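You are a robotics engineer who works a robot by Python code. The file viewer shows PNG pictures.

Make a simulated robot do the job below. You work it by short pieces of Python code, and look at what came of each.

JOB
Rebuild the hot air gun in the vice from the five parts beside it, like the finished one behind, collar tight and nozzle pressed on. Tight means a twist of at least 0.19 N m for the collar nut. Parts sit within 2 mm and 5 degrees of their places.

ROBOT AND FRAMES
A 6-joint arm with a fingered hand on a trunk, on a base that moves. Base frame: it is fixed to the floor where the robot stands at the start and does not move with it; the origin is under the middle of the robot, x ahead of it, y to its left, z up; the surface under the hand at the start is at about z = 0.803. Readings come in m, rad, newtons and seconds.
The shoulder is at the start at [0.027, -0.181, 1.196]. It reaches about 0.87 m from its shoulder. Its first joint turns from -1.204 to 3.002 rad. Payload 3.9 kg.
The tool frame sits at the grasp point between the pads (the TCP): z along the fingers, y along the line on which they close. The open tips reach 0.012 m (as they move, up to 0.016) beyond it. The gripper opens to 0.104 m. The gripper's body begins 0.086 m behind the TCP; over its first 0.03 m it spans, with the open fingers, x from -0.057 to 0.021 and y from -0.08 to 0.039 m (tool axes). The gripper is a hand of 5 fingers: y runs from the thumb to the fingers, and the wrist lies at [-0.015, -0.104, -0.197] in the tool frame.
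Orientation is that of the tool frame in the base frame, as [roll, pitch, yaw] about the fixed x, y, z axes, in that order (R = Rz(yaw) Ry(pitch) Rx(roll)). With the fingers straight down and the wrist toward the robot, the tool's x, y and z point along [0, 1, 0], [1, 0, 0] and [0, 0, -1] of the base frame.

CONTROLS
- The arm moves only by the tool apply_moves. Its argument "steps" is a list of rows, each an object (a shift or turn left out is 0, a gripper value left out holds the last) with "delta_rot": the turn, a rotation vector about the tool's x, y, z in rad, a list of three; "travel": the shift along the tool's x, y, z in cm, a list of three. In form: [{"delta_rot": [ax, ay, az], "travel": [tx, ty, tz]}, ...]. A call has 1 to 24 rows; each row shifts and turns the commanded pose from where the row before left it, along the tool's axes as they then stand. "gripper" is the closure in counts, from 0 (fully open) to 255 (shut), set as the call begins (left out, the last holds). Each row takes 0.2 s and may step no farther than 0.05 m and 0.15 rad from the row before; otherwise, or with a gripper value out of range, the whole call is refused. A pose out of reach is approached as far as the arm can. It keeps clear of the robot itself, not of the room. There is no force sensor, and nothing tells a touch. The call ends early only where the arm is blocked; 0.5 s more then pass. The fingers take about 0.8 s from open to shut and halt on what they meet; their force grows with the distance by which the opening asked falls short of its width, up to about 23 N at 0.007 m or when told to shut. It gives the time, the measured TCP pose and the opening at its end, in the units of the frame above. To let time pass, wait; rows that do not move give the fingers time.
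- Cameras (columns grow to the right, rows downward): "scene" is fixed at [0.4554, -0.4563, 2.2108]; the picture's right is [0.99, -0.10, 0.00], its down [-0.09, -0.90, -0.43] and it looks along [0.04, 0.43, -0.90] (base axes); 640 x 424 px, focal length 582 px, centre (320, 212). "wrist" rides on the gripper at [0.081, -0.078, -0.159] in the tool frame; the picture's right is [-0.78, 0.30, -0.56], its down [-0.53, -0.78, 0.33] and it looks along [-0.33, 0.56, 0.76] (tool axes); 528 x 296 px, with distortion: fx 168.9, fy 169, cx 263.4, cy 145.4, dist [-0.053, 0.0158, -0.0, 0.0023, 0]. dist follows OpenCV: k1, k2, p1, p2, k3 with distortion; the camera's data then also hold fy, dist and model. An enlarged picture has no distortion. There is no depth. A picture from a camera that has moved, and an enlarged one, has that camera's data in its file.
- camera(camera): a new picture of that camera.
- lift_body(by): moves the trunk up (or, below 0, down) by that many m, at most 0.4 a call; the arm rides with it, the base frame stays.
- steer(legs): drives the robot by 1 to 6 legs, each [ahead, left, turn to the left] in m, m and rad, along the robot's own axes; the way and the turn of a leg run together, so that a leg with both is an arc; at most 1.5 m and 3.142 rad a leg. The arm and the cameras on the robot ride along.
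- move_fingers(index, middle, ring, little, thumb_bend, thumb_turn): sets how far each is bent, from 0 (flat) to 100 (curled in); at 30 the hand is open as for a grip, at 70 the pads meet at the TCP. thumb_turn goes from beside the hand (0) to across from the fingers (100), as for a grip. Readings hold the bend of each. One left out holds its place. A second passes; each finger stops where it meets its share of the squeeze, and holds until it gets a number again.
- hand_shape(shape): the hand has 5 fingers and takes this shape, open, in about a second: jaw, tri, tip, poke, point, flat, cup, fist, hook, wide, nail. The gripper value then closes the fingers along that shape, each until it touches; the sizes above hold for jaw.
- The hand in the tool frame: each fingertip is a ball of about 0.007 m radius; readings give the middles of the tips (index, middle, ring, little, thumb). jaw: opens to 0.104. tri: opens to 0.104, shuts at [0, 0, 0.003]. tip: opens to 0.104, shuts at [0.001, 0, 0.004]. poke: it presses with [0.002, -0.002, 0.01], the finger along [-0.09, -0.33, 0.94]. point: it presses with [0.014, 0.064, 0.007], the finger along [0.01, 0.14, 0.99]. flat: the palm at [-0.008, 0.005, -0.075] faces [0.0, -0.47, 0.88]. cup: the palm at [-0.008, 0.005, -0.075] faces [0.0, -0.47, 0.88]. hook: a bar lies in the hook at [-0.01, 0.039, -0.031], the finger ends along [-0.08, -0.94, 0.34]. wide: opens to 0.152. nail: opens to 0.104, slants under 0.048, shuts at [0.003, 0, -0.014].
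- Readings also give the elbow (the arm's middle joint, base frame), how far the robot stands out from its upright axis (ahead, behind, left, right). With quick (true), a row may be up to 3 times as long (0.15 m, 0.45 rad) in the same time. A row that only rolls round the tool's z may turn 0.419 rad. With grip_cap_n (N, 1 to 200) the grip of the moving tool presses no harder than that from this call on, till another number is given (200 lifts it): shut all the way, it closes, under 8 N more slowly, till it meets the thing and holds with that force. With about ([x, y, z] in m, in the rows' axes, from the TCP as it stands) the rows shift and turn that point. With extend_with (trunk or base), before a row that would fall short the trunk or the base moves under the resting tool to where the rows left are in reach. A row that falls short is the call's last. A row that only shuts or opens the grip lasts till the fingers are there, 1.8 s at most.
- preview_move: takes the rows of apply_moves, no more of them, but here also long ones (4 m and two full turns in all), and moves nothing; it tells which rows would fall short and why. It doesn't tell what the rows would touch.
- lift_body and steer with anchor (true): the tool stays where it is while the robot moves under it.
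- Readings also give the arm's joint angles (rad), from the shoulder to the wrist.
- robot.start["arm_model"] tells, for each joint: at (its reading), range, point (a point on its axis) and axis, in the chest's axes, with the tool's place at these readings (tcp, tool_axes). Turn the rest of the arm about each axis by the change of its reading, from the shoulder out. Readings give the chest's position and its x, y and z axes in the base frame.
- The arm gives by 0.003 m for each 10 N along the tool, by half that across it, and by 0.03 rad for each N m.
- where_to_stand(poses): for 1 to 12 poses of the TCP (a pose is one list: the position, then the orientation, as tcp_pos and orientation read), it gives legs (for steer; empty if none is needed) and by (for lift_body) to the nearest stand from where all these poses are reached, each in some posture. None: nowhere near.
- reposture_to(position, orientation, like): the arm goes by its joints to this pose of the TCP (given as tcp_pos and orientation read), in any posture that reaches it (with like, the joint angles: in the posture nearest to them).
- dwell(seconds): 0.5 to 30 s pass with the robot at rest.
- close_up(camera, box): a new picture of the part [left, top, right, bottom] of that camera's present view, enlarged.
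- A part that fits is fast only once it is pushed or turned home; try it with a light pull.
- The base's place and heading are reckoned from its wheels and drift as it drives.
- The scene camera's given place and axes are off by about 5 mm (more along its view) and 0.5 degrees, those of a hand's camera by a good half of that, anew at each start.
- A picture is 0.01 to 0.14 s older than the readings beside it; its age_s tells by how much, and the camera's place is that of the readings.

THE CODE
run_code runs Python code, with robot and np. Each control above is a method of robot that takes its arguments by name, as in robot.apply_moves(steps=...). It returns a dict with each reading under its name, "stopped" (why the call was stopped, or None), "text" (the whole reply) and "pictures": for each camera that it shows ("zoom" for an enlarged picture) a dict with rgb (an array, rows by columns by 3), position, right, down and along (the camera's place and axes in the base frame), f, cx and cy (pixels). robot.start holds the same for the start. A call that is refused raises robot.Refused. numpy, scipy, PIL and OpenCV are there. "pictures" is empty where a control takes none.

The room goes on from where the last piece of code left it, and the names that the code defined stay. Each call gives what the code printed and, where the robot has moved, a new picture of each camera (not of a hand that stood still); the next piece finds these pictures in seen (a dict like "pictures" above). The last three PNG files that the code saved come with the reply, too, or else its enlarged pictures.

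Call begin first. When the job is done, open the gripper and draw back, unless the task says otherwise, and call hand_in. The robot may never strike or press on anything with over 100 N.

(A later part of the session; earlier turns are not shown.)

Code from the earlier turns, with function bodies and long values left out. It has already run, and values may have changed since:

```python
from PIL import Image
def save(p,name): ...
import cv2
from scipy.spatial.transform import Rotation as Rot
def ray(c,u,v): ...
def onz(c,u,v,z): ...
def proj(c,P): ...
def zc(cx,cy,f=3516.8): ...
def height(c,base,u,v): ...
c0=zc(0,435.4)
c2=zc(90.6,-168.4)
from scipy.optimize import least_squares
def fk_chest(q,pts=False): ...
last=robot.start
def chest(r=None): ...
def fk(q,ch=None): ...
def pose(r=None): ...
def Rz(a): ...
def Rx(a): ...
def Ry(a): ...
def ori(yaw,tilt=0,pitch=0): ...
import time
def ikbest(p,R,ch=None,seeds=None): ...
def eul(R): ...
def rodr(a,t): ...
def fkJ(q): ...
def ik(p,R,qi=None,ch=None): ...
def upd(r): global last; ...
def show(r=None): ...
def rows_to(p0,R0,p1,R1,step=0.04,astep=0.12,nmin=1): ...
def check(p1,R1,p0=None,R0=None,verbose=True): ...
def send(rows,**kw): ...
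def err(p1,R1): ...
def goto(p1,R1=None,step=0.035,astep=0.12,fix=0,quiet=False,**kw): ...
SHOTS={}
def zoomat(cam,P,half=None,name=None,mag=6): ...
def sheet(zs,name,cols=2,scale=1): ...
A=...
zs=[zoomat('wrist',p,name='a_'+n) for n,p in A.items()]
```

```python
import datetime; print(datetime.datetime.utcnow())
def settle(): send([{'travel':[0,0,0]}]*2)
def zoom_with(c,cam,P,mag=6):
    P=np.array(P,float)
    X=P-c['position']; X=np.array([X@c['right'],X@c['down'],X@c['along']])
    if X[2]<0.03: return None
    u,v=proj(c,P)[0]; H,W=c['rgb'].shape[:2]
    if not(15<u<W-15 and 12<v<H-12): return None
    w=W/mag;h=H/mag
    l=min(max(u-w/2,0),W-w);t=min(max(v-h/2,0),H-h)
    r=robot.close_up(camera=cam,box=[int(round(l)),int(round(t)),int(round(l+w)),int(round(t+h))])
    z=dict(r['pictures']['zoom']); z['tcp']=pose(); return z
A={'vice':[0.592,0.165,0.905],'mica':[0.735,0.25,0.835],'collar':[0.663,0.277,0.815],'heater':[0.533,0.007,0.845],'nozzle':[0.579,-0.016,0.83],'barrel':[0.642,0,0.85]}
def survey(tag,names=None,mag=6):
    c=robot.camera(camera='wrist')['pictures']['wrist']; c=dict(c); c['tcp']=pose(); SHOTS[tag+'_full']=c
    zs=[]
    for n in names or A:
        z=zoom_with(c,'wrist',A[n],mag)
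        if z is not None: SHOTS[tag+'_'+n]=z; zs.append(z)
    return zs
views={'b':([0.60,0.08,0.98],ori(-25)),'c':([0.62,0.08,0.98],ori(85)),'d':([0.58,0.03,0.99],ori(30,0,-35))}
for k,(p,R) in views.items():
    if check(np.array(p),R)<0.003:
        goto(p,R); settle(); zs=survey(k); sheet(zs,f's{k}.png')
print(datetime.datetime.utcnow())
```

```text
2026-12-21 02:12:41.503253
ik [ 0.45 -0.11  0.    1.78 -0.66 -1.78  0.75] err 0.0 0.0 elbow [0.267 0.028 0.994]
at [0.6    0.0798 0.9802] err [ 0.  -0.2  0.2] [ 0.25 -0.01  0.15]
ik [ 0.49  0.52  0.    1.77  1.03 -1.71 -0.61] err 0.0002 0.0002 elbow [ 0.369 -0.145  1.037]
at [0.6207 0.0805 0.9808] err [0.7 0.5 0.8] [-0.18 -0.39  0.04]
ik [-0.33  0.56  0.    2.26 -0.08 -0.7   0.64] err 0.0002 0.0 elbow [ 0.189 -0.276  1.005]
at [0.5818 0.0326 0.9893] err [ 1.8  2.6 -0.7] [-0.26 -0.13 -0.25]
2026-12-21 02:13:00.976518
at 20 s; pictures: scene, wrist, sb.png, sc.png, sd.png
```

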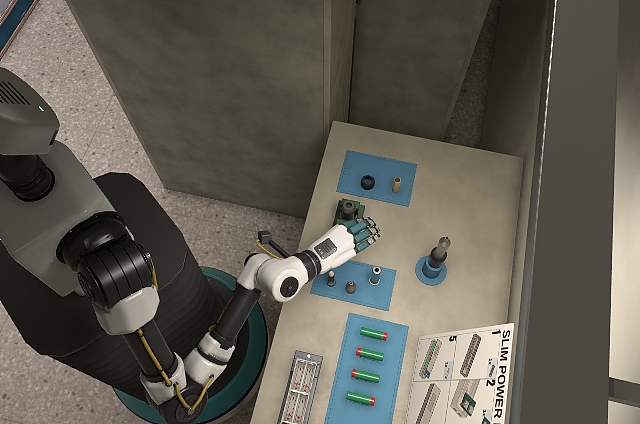

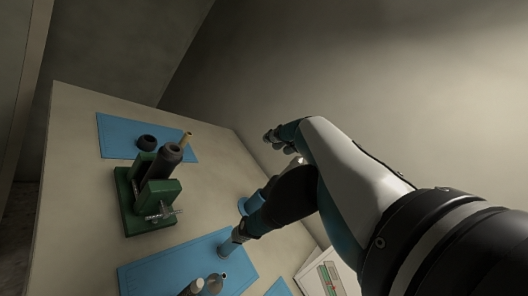

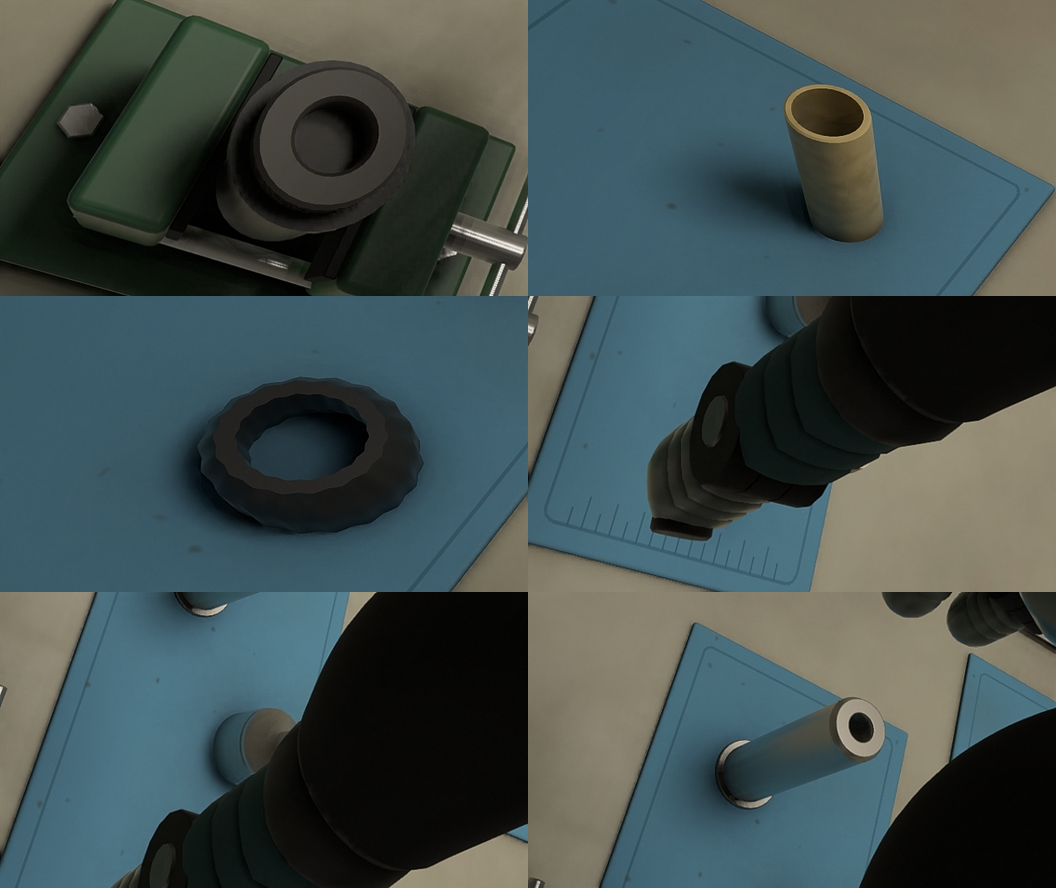

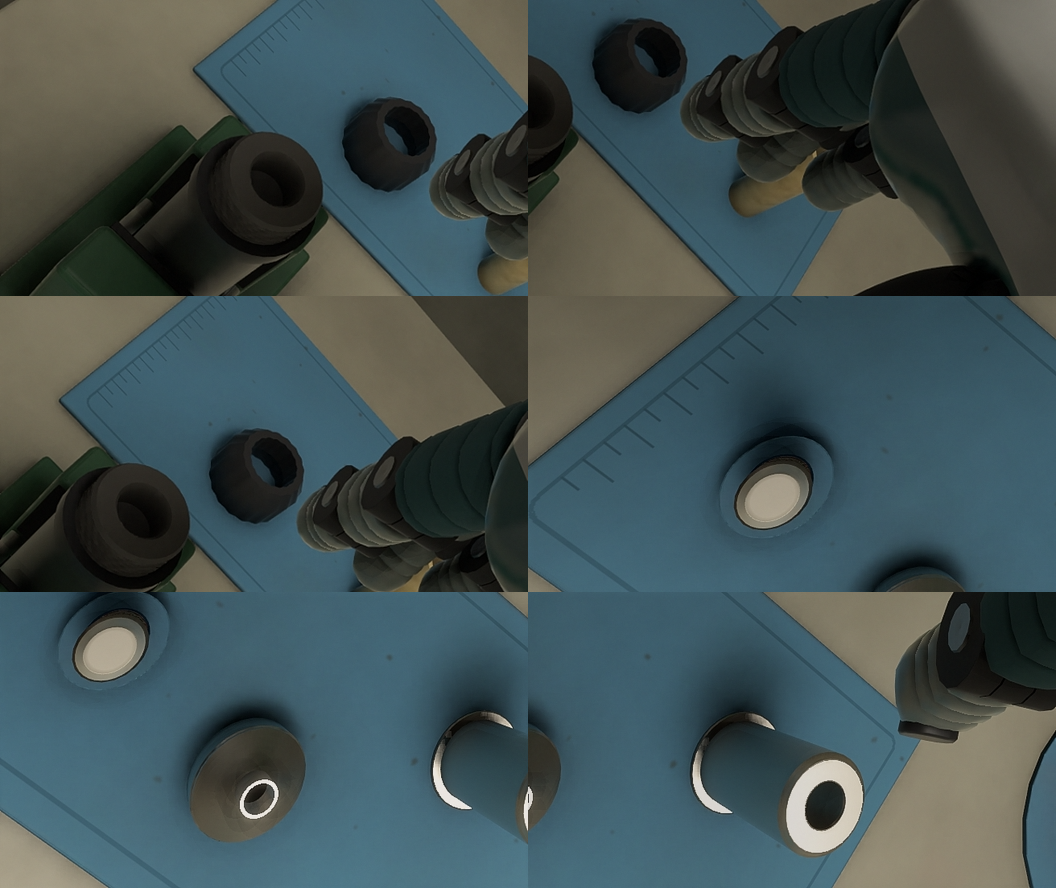

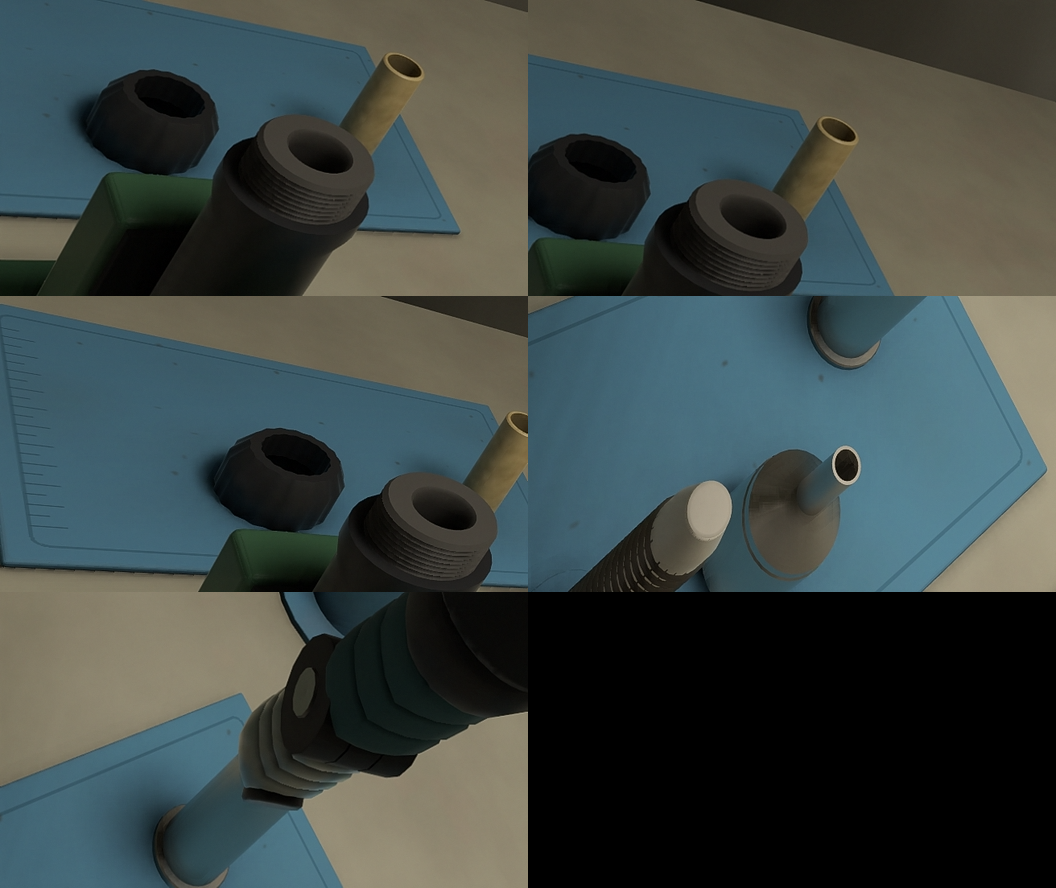

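```python
A['model']=[0.789,0.011,0.97]
views={'e':([0.60,-0.12,0.95],ori(25,0,-35)),'g':([0.64,-0.10,0.99],ori(10,0,-25)),'f':([0.69,0.17,0.97],ori(30))}
for k,(p,R) in views.items():
    if k=='f': goto([0.60,0.02,1.02],ori(30))
    if check(np.array(p),R)<0.003:
        goto(p,R); settle(); zs=survey(k); sheet(zs,f's{k}.png')
```

```text
ik [-0.84  1.34  0.    1.87 -1.31 -0.59  2.66] err 0.1076 0.1076 elbow [ 0.288 -0.386  1.207]
ik [-0.46  1.1   0.    2.13 -0.1  -0.82  1.37] err 0.0476 0.0476 elbow [ 0.271 -0.365  1.134]
at [0.5985 0.0211 1.0193] err [-1.5  1.1 -0.7] [0.53 0.   0.03]
ik [ 0.65  0.05  0.    1.48  0.02 -1.48  0.04] err 0.0001 0.0 elbow [0.343 0.012 1.033]
at [0.6896 0.1694 0.9712] err [-0.4 -0.6  1.2] [0.   0.11 0.15]
at 25 s; pictures: scene, wrist, sf.png
```

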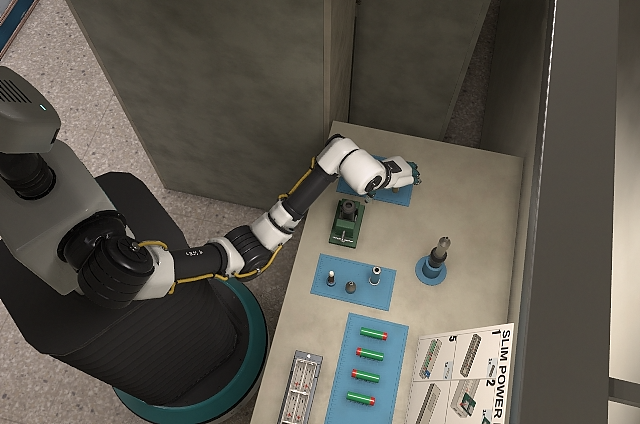

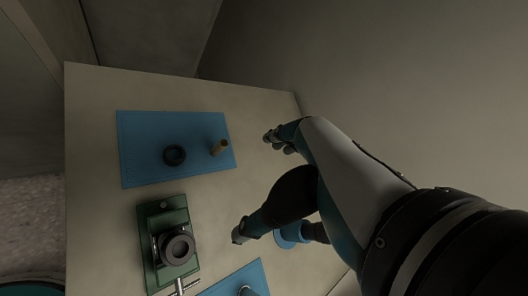

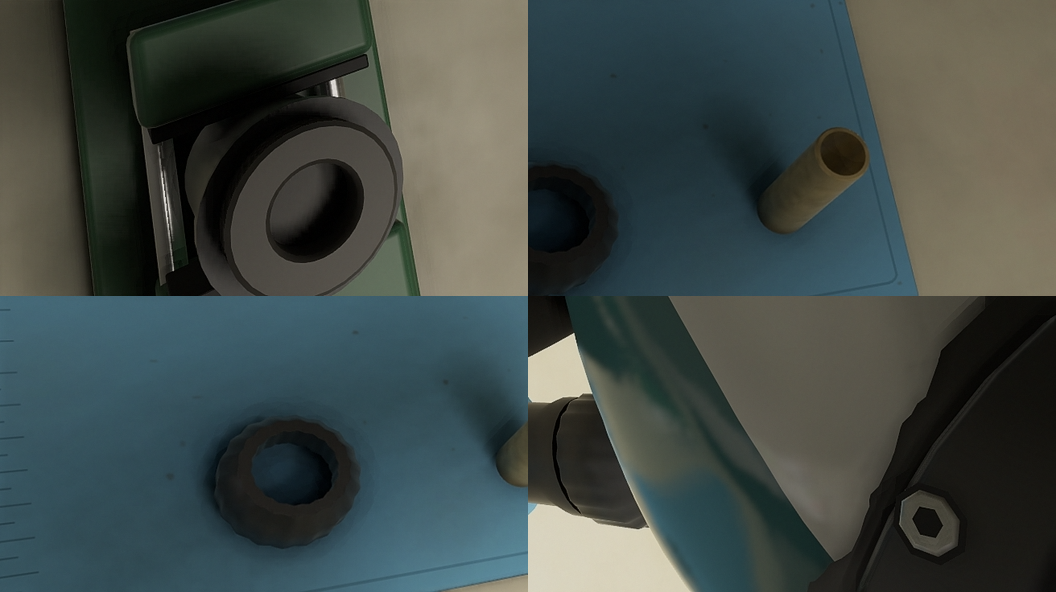

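```python
obs={
'vice':[('a_vice',312,156),('b_vice',335,135),('c_vice',277,177),('d_vice',320,151),('f_vice',315,210.5)],
'mica':[('a_mica',306.5,129.5),('b_mica',299.5,113),('d_mica',309,131),('f_mica',314.5,153)],
'nozzle':[('a_nozzle',308,172),('c_nozzle',258.5,206.5),('d_nozzle',318.5,169)],
'barrel':[('a_barrel',333,157),('b_barrel',332.5,135),('c_barrel',297,213)],
'heater':[('a_heater',315,181),('c_heater',245,203),('d_nozzle',181,214)],
'm2c1':[('a_vice',21,92),('c_vice',194,69.5),('d_collar',2,268)],
'm2c3':[('a_mica',305,64.5),('b_mica',527,186),('d_vice',365,47)],
'm1c3':[('a_barrel',302,58),('b_barrel',167,32),('d_barrel',241,102),('c_barrel',393,148)],
}
def camcorr(z,h):
    # h: 3 translation (tool frame), 3 rotation (tool frame)
    p,R=z['tcp']; c=dict(z); dR=R@Rot.from_rotvec(h[3:6]).as_matrix()@R.T
    c['position']=np.array(z['position'])+R@h[:3]
    for k in ['right','down','along']: c[k]=dR@np.array(z[k])
    return c
def tri(ol,h=np.zeros(6)):
    M=np.zeros((3,3));b=np.zeros(3)
    for s,u,v in ol:
        o,d=ray(camcorr(SHOTS[s],h),u,v); Q=np.eye(3)-np.outer(d,d); M+=Q;b+=Q@o
    return np.linalg.solve(M,b)
names=list(obs)
x0=np.r_[np.zeros(6),np.concatenate([tri(obs[n]) for n in names])]
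def res(x):
    r=[]
    for i,n in enumerate(names):
        for s,u,v in obs[n]: r+=list(proj(camcorr(SHOTS[s],x[:6]),x[6+3*i:9+3*i])[0]-[u,v])
    return np.r_[r,x[:3]/0.003*1.5,x[3:6]/0.005*1.5]
print(np.std(res(x0)))
s=least_squares(res,x0,x_scale=0.001,loss='soft_l1',f_scale=2); print(np.std(res(s.x)),s.x[:6])
for i,n in enumerate(names): print(n,x0[6+3*i:9+3*i],s.x[6+3*i:9+3*i])
print(res(s.x)[:-6].reshape(-1,2).round(1).tolist())
H=s.x[:6]
```

```text
18.092291127281904
20.367485814105557 [-0.0011  0.0022 -0.0005 -0.0048  0.0019 -0.001 ]
vice [0.5932 0.1529 0.9159] [0.5951 0.1535 0.9192]
mica [0.738  0.2406 0.8541] [0.7382 0.2396 0.8594]
nozzle [ 0.581  -0.0265  0.8401] [ 0.5814 -0.0234  0.8464]
barrel [ 0.6437 -0.011   0.8744] [ 0.6433 -0.0076  0.8815]
heater [ 0.5337 -0.0027  0.8675] [ 0.535  -0.0003  0.873 ]
m2c1 [0.5796 0.2575 0.7924] [0.5799 0.2556 0.8004]
m2c3 [0.6783 0.2013 0.9178] [0.6997 0.2094 0.9001]
m1c3 [0.7046 0.0093 0.7944] [0.7038 0.0117 0.8016]
[[-0.5, 0.4], [-5.1, -0.3], [-2.0, 1.6], [1.1, -1.7], [0.8, 0.8], [-0.1, 2.4], [-2.0, -0.8], [0.6, -1.0], [0.4, 2.8], [-0.8, -1.4], [0.1, -0.7], [2.5, 1.3], [0.6, -0.5], [-0.0, -0.6], [-1.1, -0.2], [0.0, -1.8], [0.0, -2.9], [3.2, 3.0], [2.0, 0.2], [-1.4, 0.8], [-1.1, -1.9], [2.3, 74.0], [-124.1, 2.0], [68.4, -1.7], [-0.7, 1.2], [-0.0, -2.7], [3.1, 0.8], [-0.5, -3.9]]
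at 25 s; pictures: none, as the robot has not moved
```

```python
from scipy.ndimage import map_coordinates, gaussian_filter
obs['m2c3']=[('a_mica',305,64.5),('d_vice',365,47)]
x0=np.r_[np.zeros(6),np.concatenate([tri(obs[n]) for n in names])]
s=least_squares(res,x0,x_scale=0.001,loss='soft_l1',f_scale=2); print(np.std(res(s.x)),s.x[:6])
H=s.x[:6]; F={n:s.x[6+3*i:9+3*i] for i,n in enumerate(names)}
for n in F: print(n,F[n])
def circ(C,r,n=72,ax=None):
    t=np.linspace(0,2*np.pi,n,endpoint=False)
    if ax is None: e1,e2=np.array([1.,0,0]),np.array([0,1.,0])
    else:
        ax=np.array(ax)/np.linalg.norm(ax); e1=np.cross(ax,[0.13,1,0.07]);e1/=np.linalg.norm(e1);e2=np.cross(ax,e1)
    return np.array(C)+r*(np.outer(np.cos(t),e1)+np.outer(np.sin(t),e2))
def overlay(z,circles,h=None,scale=2,gamma=0.7,pts=()):
    c=camcorr(z,H if h is None else h) if z.get('cam','wrist')=='wrist' else z
    im=(255*(np.asarray(z['rgb'])/255.)**gamma).astype(np.uint8)
    im=cv2.resize(im,None,fx=scale,fy=scale,interpolation=cv2.INTER_CUBIC)
    cols=[(255,0,0),(0,255,0),(255,255,0),(0,255,255),(255,0,255)]
    for k,cc in enumerate(circles):
        for u,v in proj(c,circ(cc[0],cc[1],60,cc[2] if len(cc)>2 else None)):
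            cv2.circle(im,(int(round((u+.5)*scale-.5)),int(round((v+.5)*scale-.5))),1,cols[k%5],-1)
    for P_ in pts:
        u,v=proj(c,np.array(P_))[0]; cv2.drawMarker(im,(int(u*scale),int(v*scale)),(255,0,255),cv2.MARKER_CROSS,12,1)
    return im
V=F['vice']
sheet([overlay(SHOTS[k+'_vice'],[(V,0.008),(V,0.0145),(V-[0,0,0.012],0.0185),(V-[0,0,0.012],0.0075)]) for k in 'abdf'],'s.png')
```

```text
1.6225474025272404 [-0.0015  0.003  -0.0014 -0.0024  0.004  -0.0011]
vice [0.5954 0.1536 0.9197]
mica [0.7388 0.2401 0.8592]
nozzle [ 0.5814 -0.0234  0.8467]
barrel [ 0.6434 -0.0074  0.882 ]
heater [ 0.535  -0.0003  0.8735]
m2c1 [0.5799 0.2564 0.7999]
m2c3 [0.817  0.3172 0.7979]
m1c3 [0.7039 0.0119 0.8015]
at 25 s; pictures: none, as the robot has not moved
```

View /workdir/runs/start0/s.png

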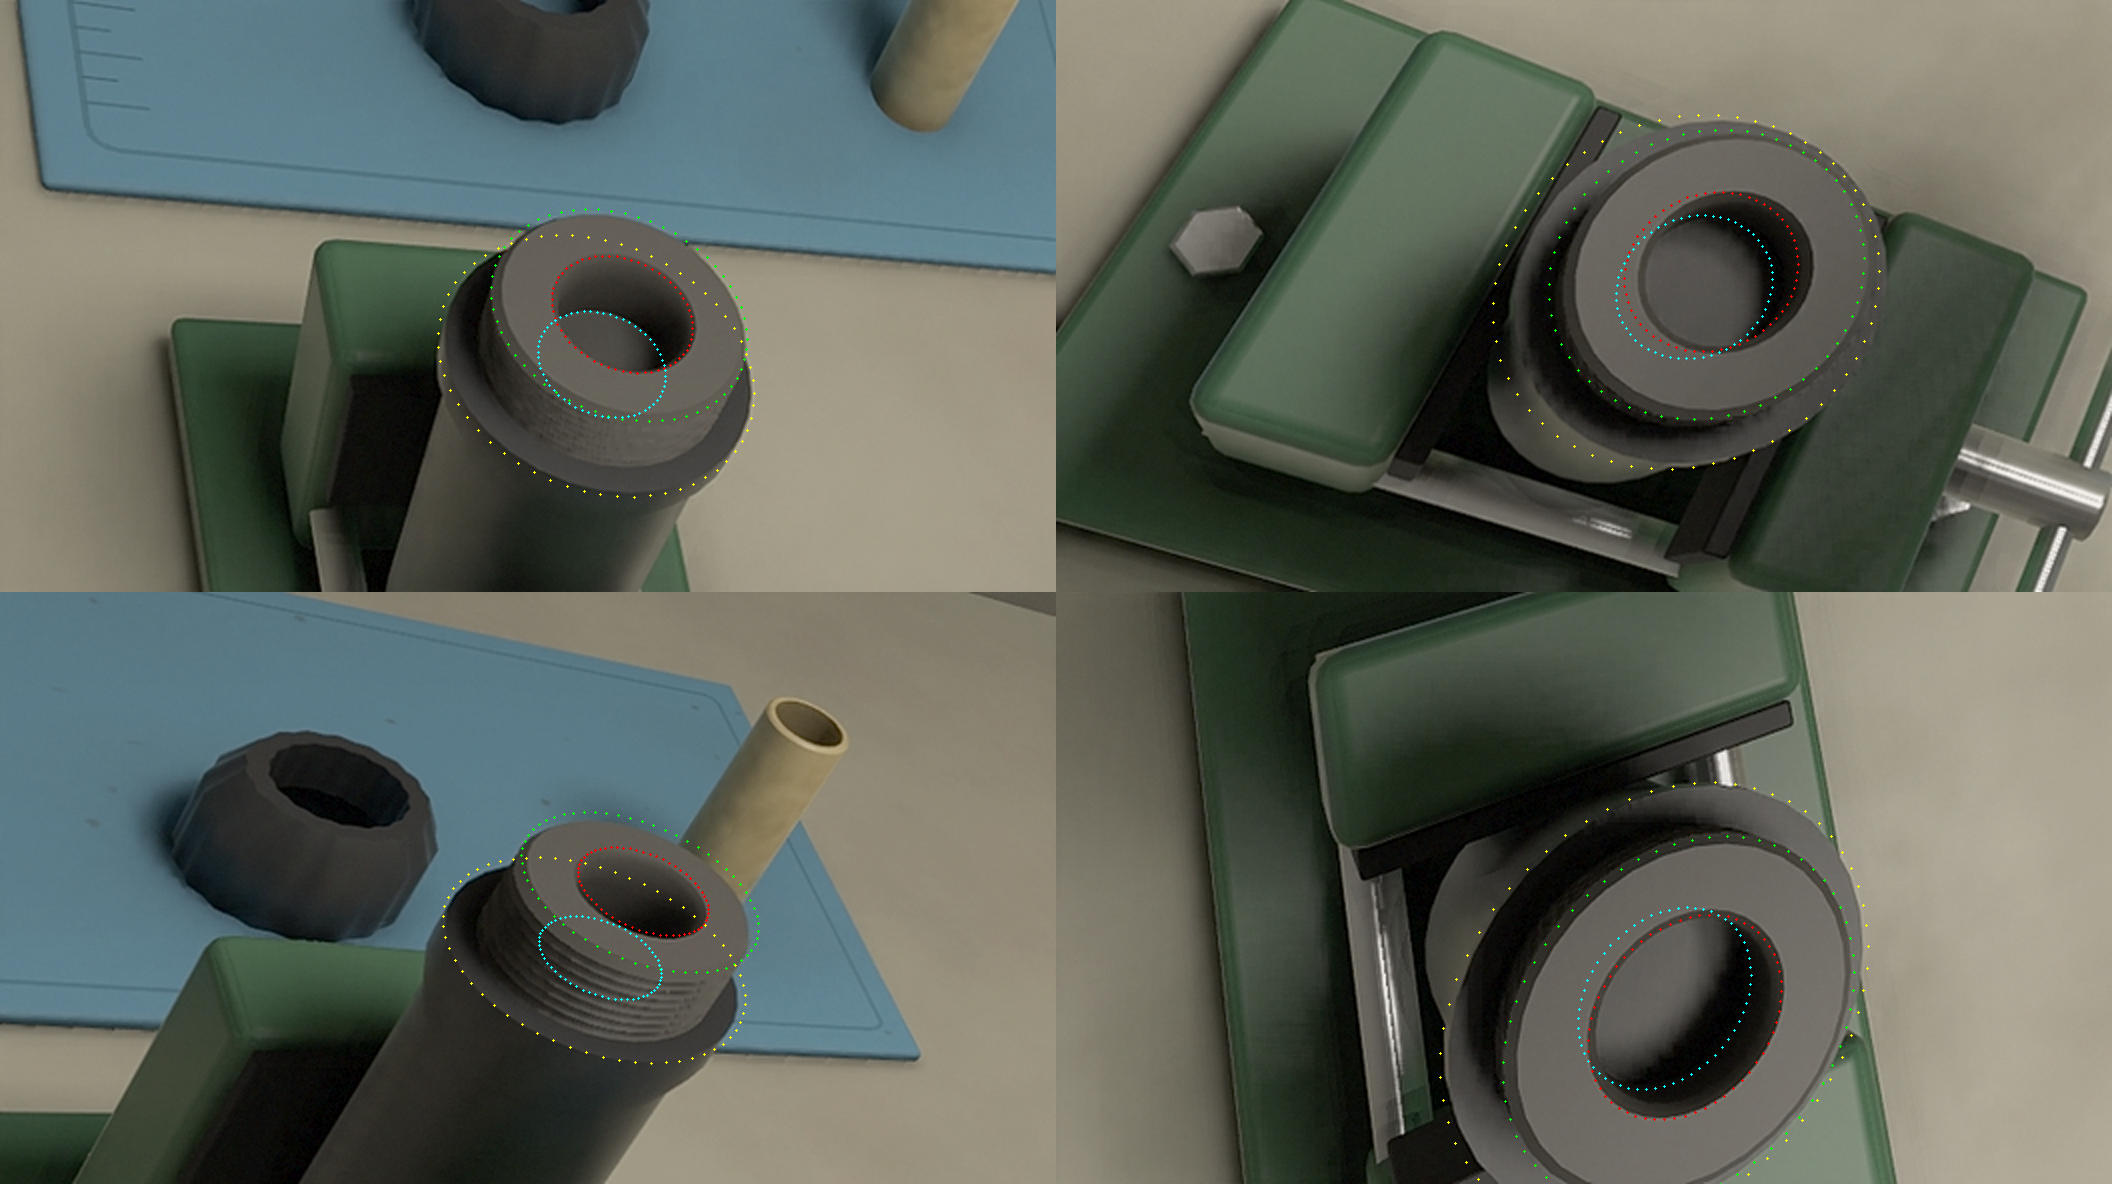

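```python
goto([0.66,0.14,1.0],ori(30))
def grip(v,**kw):
    r=upd(robot.apply_moves(steps=[{'travel':[0,0,0]}],gripper=int(v),**kw)); return r
def tips(): return np.array(last['fingertips'])
ims=[]
for sh in ['tri','jaw','tip']:
    upd(robot.hand_shape(shape=sh))
    for v in [0,100,150,190,215,235]:
        grip(v); print(sh,v,last['opening'],last['bend'],(tips()*1000).round(1).tolist())
        if v in (150,215):
            z=robot.close_up(camera='wrist',box=[170,95,370,207+0])['pictures']['zoom']; ims.append(z)
    grip(0)
sheet(ims,'s1.png')
```

```text
at [0.6581 0.1379 0.999 ] err [-1.9 -2.1 -1. ] [-0.12 -0.03  0.09]
tri 0 0.1021 [31.0, 30.0, 95.0, 96.0, 30.0, 97.0] [[7.7, 58.0, 3.1], [-8.4, 59.8, 4.4], [-26.1, -6.5, -54.8], [-36.1, -9.0, -62.1], [0.2, -59.6, 1.9]]
tri 100 0.0619 [46.0, 46.0, 95.0, 96.0, 46.0, 100.0] [[8.6, 38.3, 4.3], [-8.5, 37.7, 3.8], [-26.1, -6.5, -54.8], [-36.1, -9.0, -62.1], [0.1, -37.5, 3.0]]
tri 150 0.0424 [54.0, 54.0, 95.0, 96.0, 54.0, 100.0] [[8.7, 27.8, 3.7], [-9.6, 29.6, 3.8], [-26.1, -6.5, -54.8], [-37.4, -8.2, -61.2], [-0.2, -28.5, 2.7]]
tri 190 0.0232 [60.0, 60.0, 95.0, 96.0, 61.0, 100.0] [[9.1, 19.7, 4.3], [-9.0, 19.9, 4.7], [-24.8, -7.5, -55.9], [-35.2, -8.3, -61.5], [-0.1, -21.2, 2.9]]
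tri 215 0.017 [63.0, 64.0, 95.0, 96.0, 63.0, 100.0] [[8.6, 14.6, 5.1], [-9.7, 15.8, 4.1], [-24.6, -7.2, -55.5], [-35.2, -8.3, -61.5], [-0.4, -16.6, 2.3]]
tri 235 0.0066 [67.0, 67.0, 95.0, 96.0, 68.0, 100.0] [[9.1, 10.9, 4.0], [-9.1, 11.3, 3.6], [-25.2, -7.2, -55.4], [-36.2, -7.9, -62.4], [-0.5, -10.7, 3.2]]
jaw 0 0.0967 [30.0, 30.0, 30.0, 34.0, 33.0, 97.0] [[6.2, 59.3, 3.4], [-10.3, 58.6, 3.6], [-28.2, 59.4, 0.2], [-42.0, 54.8, -17.5], [0.2, -60.3, 1.5]]
jaw 100 0.0618 [46.0, 45.0, 45.0, 46.0, 47.0, 100.0] [[5.6, 37.6, 3.8], [-11.4, 38.8, 2.8], [-26.9, 39.5, 0.2], [-42.9, 41.5, -11.9], [0.3, -38.4, 2.9]]
jaw 150 0.0436 [54.0, 53.0, 53.0, 53.0, 53.0, 100.0] [[5.9, 27.7, 4.0], [-10.8, 28.7, 3.8], [-27.7, 29.9, 0.7], [-43.0, 31.3, -11.8], [0.6, -28.6, 3.5]]
jaw 190 0.0264 [61.0, 60.0, 60.0, 59.0, 60.0, 100.0] [[6.3, 20.1, 3.5], [-11.0, 20.1, 3.0], [-27.5, 21.4, 0.3], [-42.9, 22.9, -11.9], [-0.2, -19.8, 1.8]]
jaw 215 0.0159 [70.0, 67.0, 63.0, 64.0, 65.0, 100.0] [[6.4, 10.5, 2.4], [-10.8, 12.3, 3.3], [-26.8, 16.0, -0.1], [-41.6, 17.9, -11.9], [1.7, -5.5, -0.3]]
jaw 235 0.0081 [68.0, 67.0, 66.0, 67.0, 67.0, 100.0] [[6.1, 11.1, 3.8], [-10.7, 9.7, 4.0], [-27.0, 12.0, 0.0], [-42.5, 13.6, -11.6], [-0.3, -7.6, 2.0]]
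tip 0 0.0987 [31.0, 93.0, 95.0, 96.0, 30.0, 97.0] [[-0.2, 58.6, 1.7], [-8.3, -4.0, -47.2], [-24.9, -7.0, -54.9], [-35.8, -8.2, -62.2], [0.5, -59.4, 2.5]]
tip 100 0.0605 [46.0, 93.0, 95.0, 96.0, 47.0, 100.0] [[0.8, 37.8, 3.4], [-8.3, -4.0, -47.2], [-24.9, -7.0, -54.9], [-35.8, -8.2, -62.2], [0.1, -38.8, 3.2]]
tip 150 0.0434 [54.0, 93.0, 95.0, 96.0, 53.0, 100.0] [[0.2, 27.3, 3.4], [-8.3, -4.0, -47.2], [-24.9, -7.0, -54.9], [-36.0, -7.9, -60.9], [1.1, -28.9, 2.9]]
tip 190 0.0259 [60.0, 93.0, 95.0, 96.0, 61.0, 100.0] [[0.3, 20.1, 4.0], [-8.0, -4.4, -47.5], [-24.9, -7.0, -54.9], [-35.6, -7.7, -62.5], [-0.1, -21.3, 2.9]]
tip 215 0.0146 [70.0, 94.0, 96.0, 97.0, 65.0, 100.0] [[1.5, 8.8, 1.5], [-8.8, -4.5, -48.0], [-24.7, -7.2, -56.4], [-37.1, -7.4, -61.9], [-0.4, -9.7, 1.7]]
tip 235 0.0097 [71.0, 96.0, 98.0, 99.0, 68.0, 100.0] [[2.1, 6.6, 2.0], [-9.5, -5.0, -51.5], [-24.7, -7.1, -58.6], [-36.6, -6.9, -65.1], [-0.2, -4.8, 0.1]]
at 61 s; pictures: scene, wrist, s1.png
```

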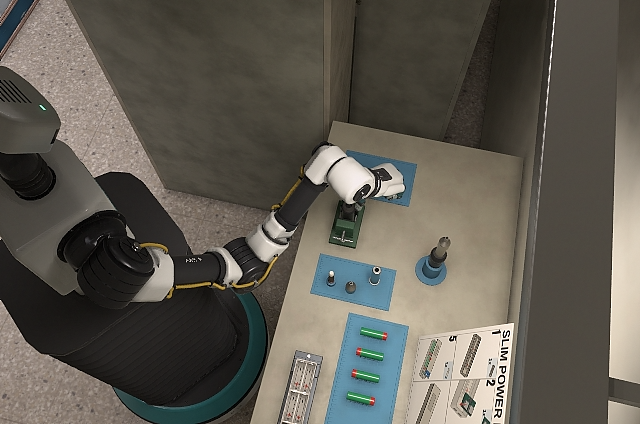

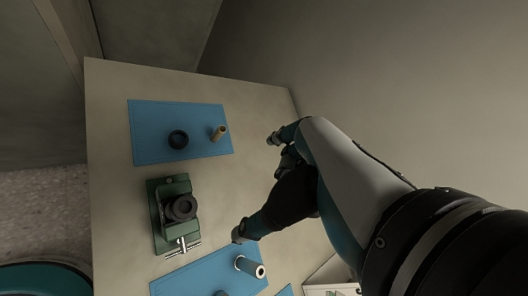

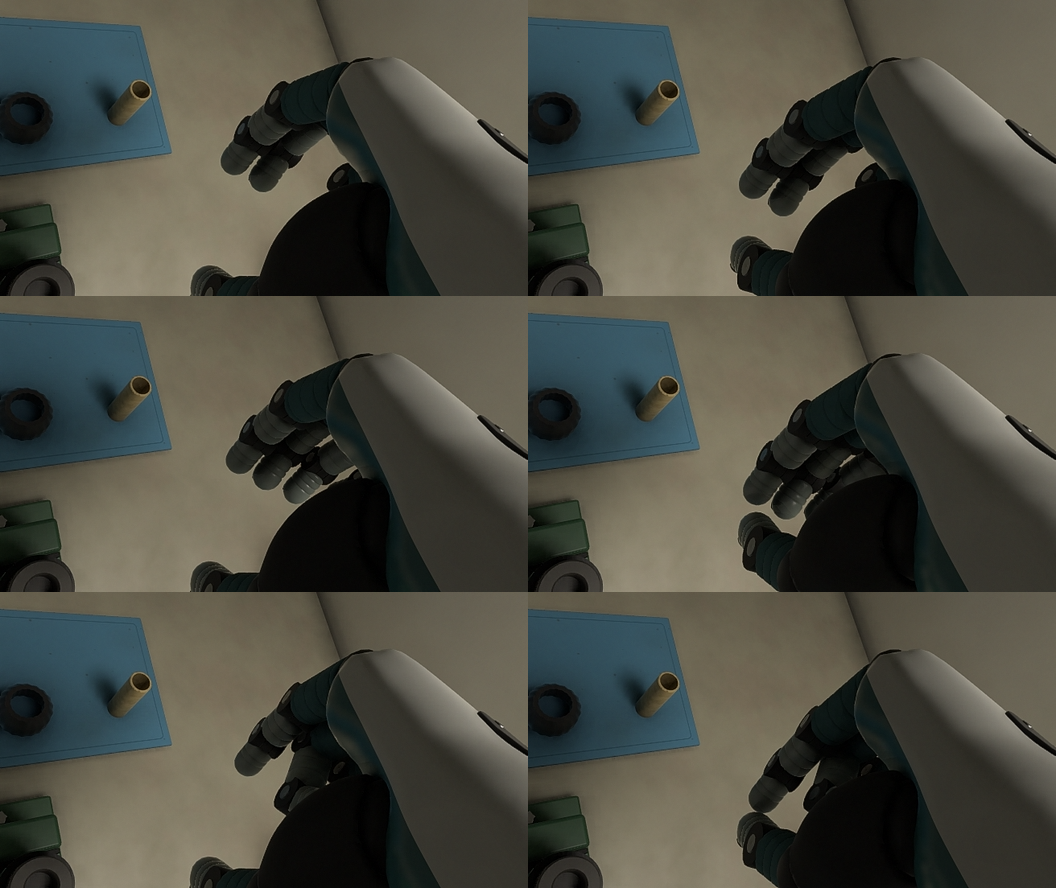

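```python
upd(robot.hand_shape(shape='tri'))
def sphere_outline(c,C,r):
    d=np.array(C)-c['position']; return (C,r,d)
ims=[];TZ=[]
for v in [120,190]:
    grip(v); upd(robot.dwell(seconds=0.5))
    z=dict(robot.close_up(camera='wrist',box=[225,140,313+20,200])['pictures']['zoom']); z['tcp']=pose(); z['tips']=tips(); TZ.append(z)
    p,R=pose()
    ims.append(overlay(z,[sphere_outline(z,p+R@t,0.007) for t in tips()[[0,1,4]]]))
    z=dict(robot.close_up(camera='wrist',box=[215,180,313+10,240])['pictures']['zoom']); z['tcp']=pose(); z['tips']=tips(); TZ.append(z)
    ims.append(overlay(z,[sphere_outline(z,p+R@t,0.007) for t in tips()[[0,1,4]]]))
    print(tips())
sheet(ims,'s2.png')
```

```text
[[ 0.0084  0.0345  0.0049]
 [-0.0093  0.0338  0.0039]
 [-0.025  -0.0071 -0.0539]
 [-0.0351 -0.0075 -0.062 ]
 [-0.0008 -0.0345  0.0027]]
[[ 0.0077  0.0201  0.0037]
 [-0.0092  0.0201  0.0041]
 [-0.025  -0.0071 -0.0539]
 [-0.0366 -0.0078 -0.0611]
 [-0.0008 -0.021   0.003 ]]
at 66 s; pictures: scene, wrist
```

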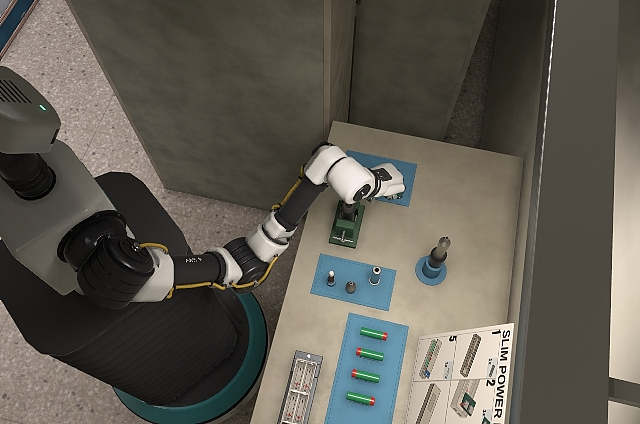

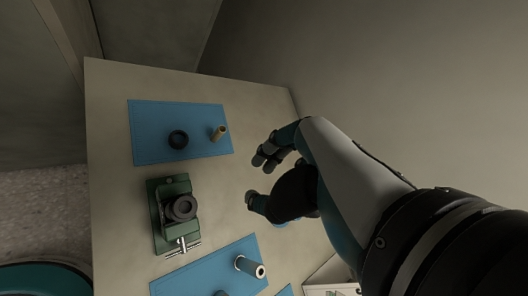

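View /workdir/runs/start0/s2.png

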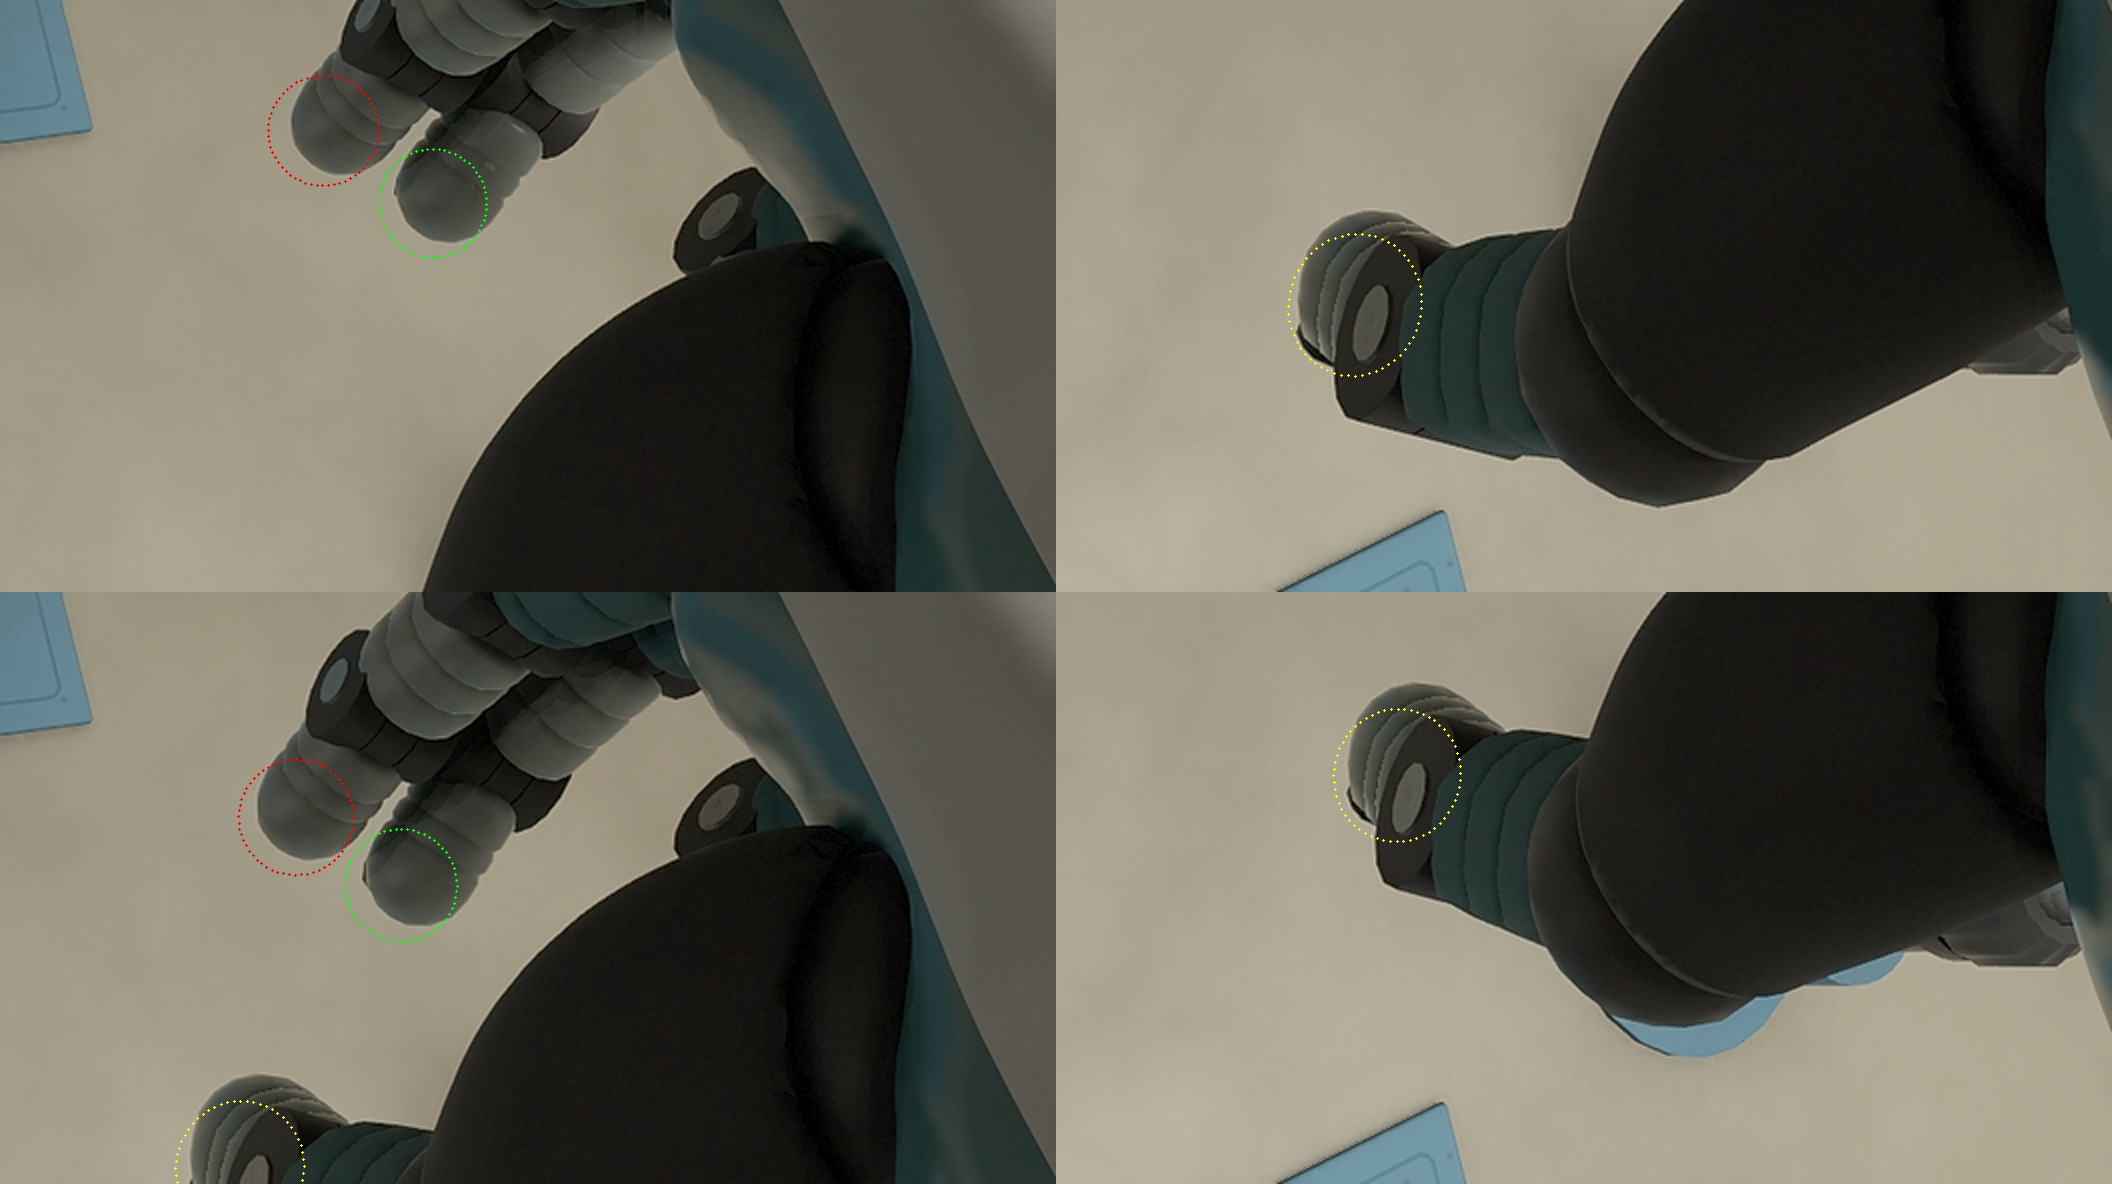

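```python
# rough hand model: spheres in tool frame
HS=[((0,0.06,0),0.018),((0,-0.06,0),0.012),((-0.04,0.06,-0.015),0.016),((-0.017,0.05,-0.045),0.04),((0,-0.045,-0.045),0.022),((-0.017,0.0,-0.10),0.048),((-0.015,-0.045,-0.125),0.045),((-0.015,-0.104,-0.197),0.06),((0.081,-0.078,-0.159),0.03)]
OB={'model':([0.791,0.003],0.025,1.02),'vice':([0.5954,0.1536],0.02,0.92),'viceb':([0.5954,0.1536],0.06,0.87),'mica':([0.7388,0.24],0.009,0.86),'barrel':([0.6434,-0.0074],0.014,0.882),'heater':([0.535,0],0.012,0.874),'nozzle':([0.5814,-0.0234],0.013,0.847),'collar':([0.666,0.267],0.02,0.825)}
def clear(p,R,q=None,skip=()):
    S=[(p+R@np.array(c),r) for c,r in HS]
    if q is not None:
        cp,cR=chest(); P_=fkJ(q)[3]; el=cp+cR@P_[2]; wr=cp+cR@P_[4]
        S+=[(el+(wr-el)*s,0.06) for s in (0,0.33,0.66)]
    best=(9,'')
    for c,r in S:
        if c[0]*0.946-c[1]*0.326>0.40-r: best=min(best,(c[2]-r-0.803,'table'))
        for n,(xy,ro,zt) in OB.items():
            if n in skip: continue
            d=np.hypot(max(np.linalg.norm(c[:2]-xy)-ro,0),max(c[2]-zt,0))-r
            best=min(best,(d,n))
    return best
def check(p1,R1,p0=None,R0=None,verbose=True,skip=(),q=None):
    if p0 is None: p0,R0=pose()
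    p1=np.array(p1,float)
    q=np.array(last['joint angles']) if q is None else q; rv=Rot.from_matrix(R0.T@R1).as_rotvec(); worst=0; cl=(9,'');dq=0
    for s in np.linspace(0,1,13)[1:]:
        p=p0+(p1-p0)*s;R=R0@Rot.from_rotvec(rv*s).as_matrix()
        qq,e=ik(p,R,q); dq=max(dq,np.abs(qq-q).max()); q=qq; worst=max(worst,e); cl=min(cl,clear(p,R,q,skip))
    if verbose: print('ik',q.round(2),'err',round(worst,4),'clear',round(cl[0],3),cl[1],'dq',round(dq,2))
    return worst,cl[0],q
cand=[([0.64,0.14,0.98],ori(30,40,0)),([0.66,0.12,0.98],ori(0,45,0)),([0.66,0.14,0.99],ori(40,-35,0)),([0.68,0.14,0.99],ori(70,-35,0)),([0.68,0.17,0.99],ori(30,0,-50)),([0.66,0.14,0.97],ori(30,0,18)),([0.62,-0.04,0.96],ori(70,0,-30)),([0.64,0.05,0.98],ori(60,-30,-30)),([0.60,-0.06,0.96],ori(50,0,-10)),([0.62,-0.08,0.95],ori(10,0,0))]
for p,R in cand: check(p,R)
```

```text
ik [ 0.39  0.5   0.    1.73  1.   -1.29  0.43] err 0.0 clear 0.053 vice dq 0.1
ik [ 0.22  0.42  0.    1.9   0.51 -1.1   1.  ] err 0.0 clear 0.044 model dq 0.08
ik [ 0.51 -0.18  0.    1.63 -0.58 -1.35 -0.42] err 0.0 clear 0.066 vice dq 0.06
ik [ 0.47  0.05  0.    1.78  0.05 -1.38 -0.85] err 0.0002 clear 0.071 vice dq 0.08
ik [ 0.16  0.04  0.    1.76 -0.1  -0.39  0.13] err 0.0 clear 0.027 vice dq 0.13
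ik [ 0.76  0.08  0.    1.38  0.06 -1.79  0.03] err 0.0002 clear 0.061 vice dq 0.03
ik [-0.34  1.48  0.    1.69  2.79 -0.49 -1.54] err 0.0001 clear 0.061 model dq 0.66
ik [-0.12  0.71  0.    2.09  0.61 -0.61 -0.43] err 0.0 clear 0.06 barrel dq 0.13
ik [-0.47  1.51  0.    2.15  1.14 -0.38  0.26] err 0.1047 clear 0.06 model dq 0.35
ik [-0.15  0.99  0.    2.11  0.49 -1.28  0.88] err 0.0002 clear 0.038 model dq 0.14
at 66 s; pictures: none, as the robot has not moved
```

```python
A={k:F[k].copy() for k in ['vice','mica','nozzle','barrel','heater']}
A['collar']=np.array([0.666,0.267,0.812]); A['model']=np.array([0.791,0.003,0.975])
A['mica'][2]-=0.02;A['barrel'][2]-=0.025;A['heater'][2]-=0.025;A['nozzle'][2]-=0.015
cor={'m2c1':(c0,98,312),'m2c2':(c0,163,61),'m2c3':(c0,586,146),'m2c4':(c0,537,404),'m1c1':(c2,32,322),'m1c2':(c2,94,82),'m1c3':(c2,553,184)}
for k,(c,u,v) in cor.items():
    A[k]=onz(c,u,v,0.805)+[0.003,-0.009,-0.005]; print(k,A[k])
A['m1c4']=A['m1c1']+A['m1c3']-A['m1c2']
grip(0)
def safe_goto(p,R,minc=0.02,skip=(),**kw):
    w,c,q=check(p,R,skip=skip)
    if w>0.002 or c<minc: print('NOT MOVED'); return False
    goto(p,R,**kw); return True
t0=time.time()
for tag,i in [('h',5),('i',2),('j',3),('k',0),('l',1)]:
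    if safe_goto(*cand[i]): settle(); survey(tag)
print(time.time()-t0)
```

```text
m2c1 [0.5785 0.253  0.8   ]
m2c2 [0.624  0.3804 0.8   ]
m2c3 [0.8119 0.3148 0.8   ]
m2c4 [0.7671 0.1869 0.8   ]
m1c1 [ 0.4804 -0.0248  0.8   ]
m1c2 [0.5173 0.0785 0.8   ]
m1c3 [0.7051 0.0123 0.8   ]
ik [ 0.76  0.08  0.    1.38  0.06 -1.79  0.03] err 0.0002 clear 0.061 vice dq 0.03
at [0.6613 0.1401 0.9705] err [1.3 0.1 0.5] [-0.21 -0.09  0.15]
ik [ 0.51 -0.18  0.    1.64 -0.58 -1.35 -0.42] err 0.0 clear 0.062 vice dq 0.06
at [0.6614 0.1408 0.9908] err [1.4 0.8 0.8] [ 0.09  0.24 -0.14]
ik [ 0.47  0.05  0.    1.79  0.05 -1.38 -0.85] err 0.0 clear 0.068 vice dq 0.06
at [0.6799 0.1412 0.9897] err [-0.1  1.2 -0.3] [-0.52 -0.12 -0.  ]
ik [ 0.38  0.5   0.    1.73  1.   -1.28  0.43] err 0.0 clear 0.052 vice dq 0.12
at [0.6397 0.1404 0.9782] err [-0.3  0.4 -1.8] [0.1  0.49 0.07]
ik [ 0.21  0.42  0.    1.9   0.5  -1.1   1.  ] err 0.0 clear 0.044 model dq 0.05
at [0.659  0.119  0.9814] err [-1.  -1.   1.4] [ 0.26 -0.22  0.36]
42.44173574447632
at 84 s; pictures: scene, wrist, 179_zoom.png, 180_zoom.png, 181_zoom.png
```

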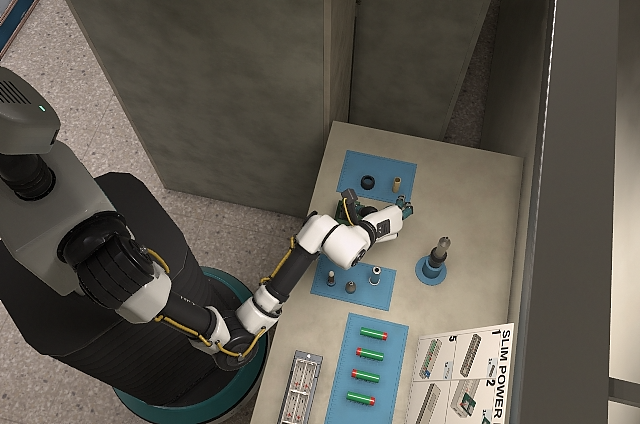

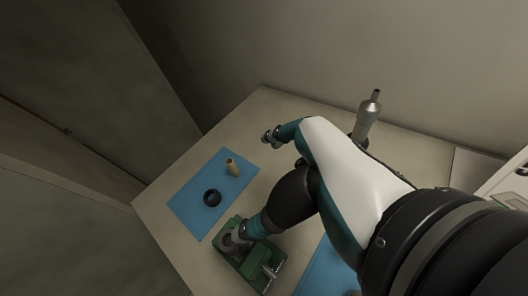

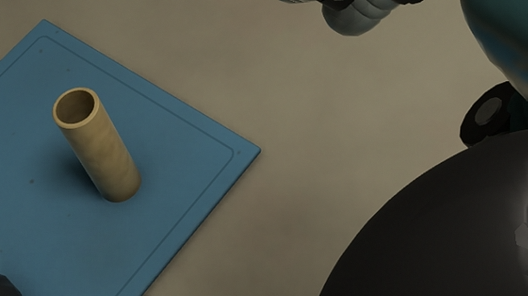

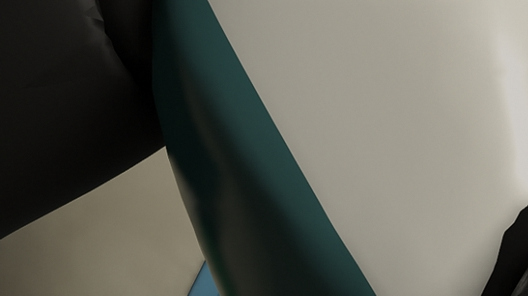

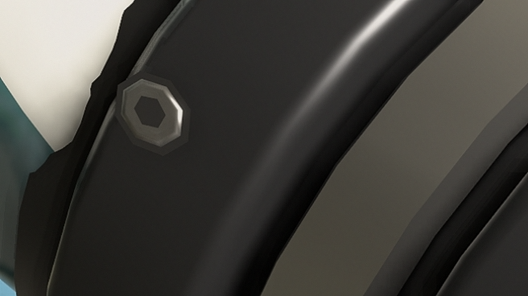

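```python
safe_goto([0.66,0.14,1.01],ori(30))
for tag,(p,R) in [('m',([0.68,0.17,1.0],ori(30,0,-45))),('n',cand[7]),('o',([0.62,-0.06,0.96],ori(15,0,0)))]:
    if safe_goto(p,R):
        settle(); survey(tag)
        sheet([SHOTS[tag+'_'+n] for n in ['vice','mica','collar','heater','nozzle','barrel','model'] if tag+'_'+n in SHOTS],f's{tag}.png')
```

```text
ik [ 0.61  0.09  0.    1.72  0.07 -1.66  0.05] err 0.0 clear 0.047 model dq 0.08
at [0.66   0.1406 1.0103] err [0.  0.6 0.3] [ 0.1   0.16 -0.37]
ik [ 0.2   0.03  0.    1.81 -0.06 -0.57  0.09] err 0.0 clear 0.035 vice dq 0.11
at [0.6794 0.1713 0.9991] err [-0.6  1.3 -0.9] [-0.37 -0.16 -0.25]
ik [-0.12  0.71  0.    2.09  0.61 -0.61 -0.44] err 0.0 clear 0.036 vice dq 0.08
at [0.6383 0.048  0.981 ] err [-1.7 -2.   1. ] [ 0.07 -0.07  0.46]
ik [-0.06  0.89  0.    2.11  0.51 -1.35  0.72] err 0.0 clear 0.059 barrel dq 0.14
at [ 0.6187 -0.0609  0.9598] err [-1.3 -0.9 -0.2] [-0.05  0.2  -0.03]
at 98 s; pictures: scene, wrist, sm.png, sn.png, so.png
```

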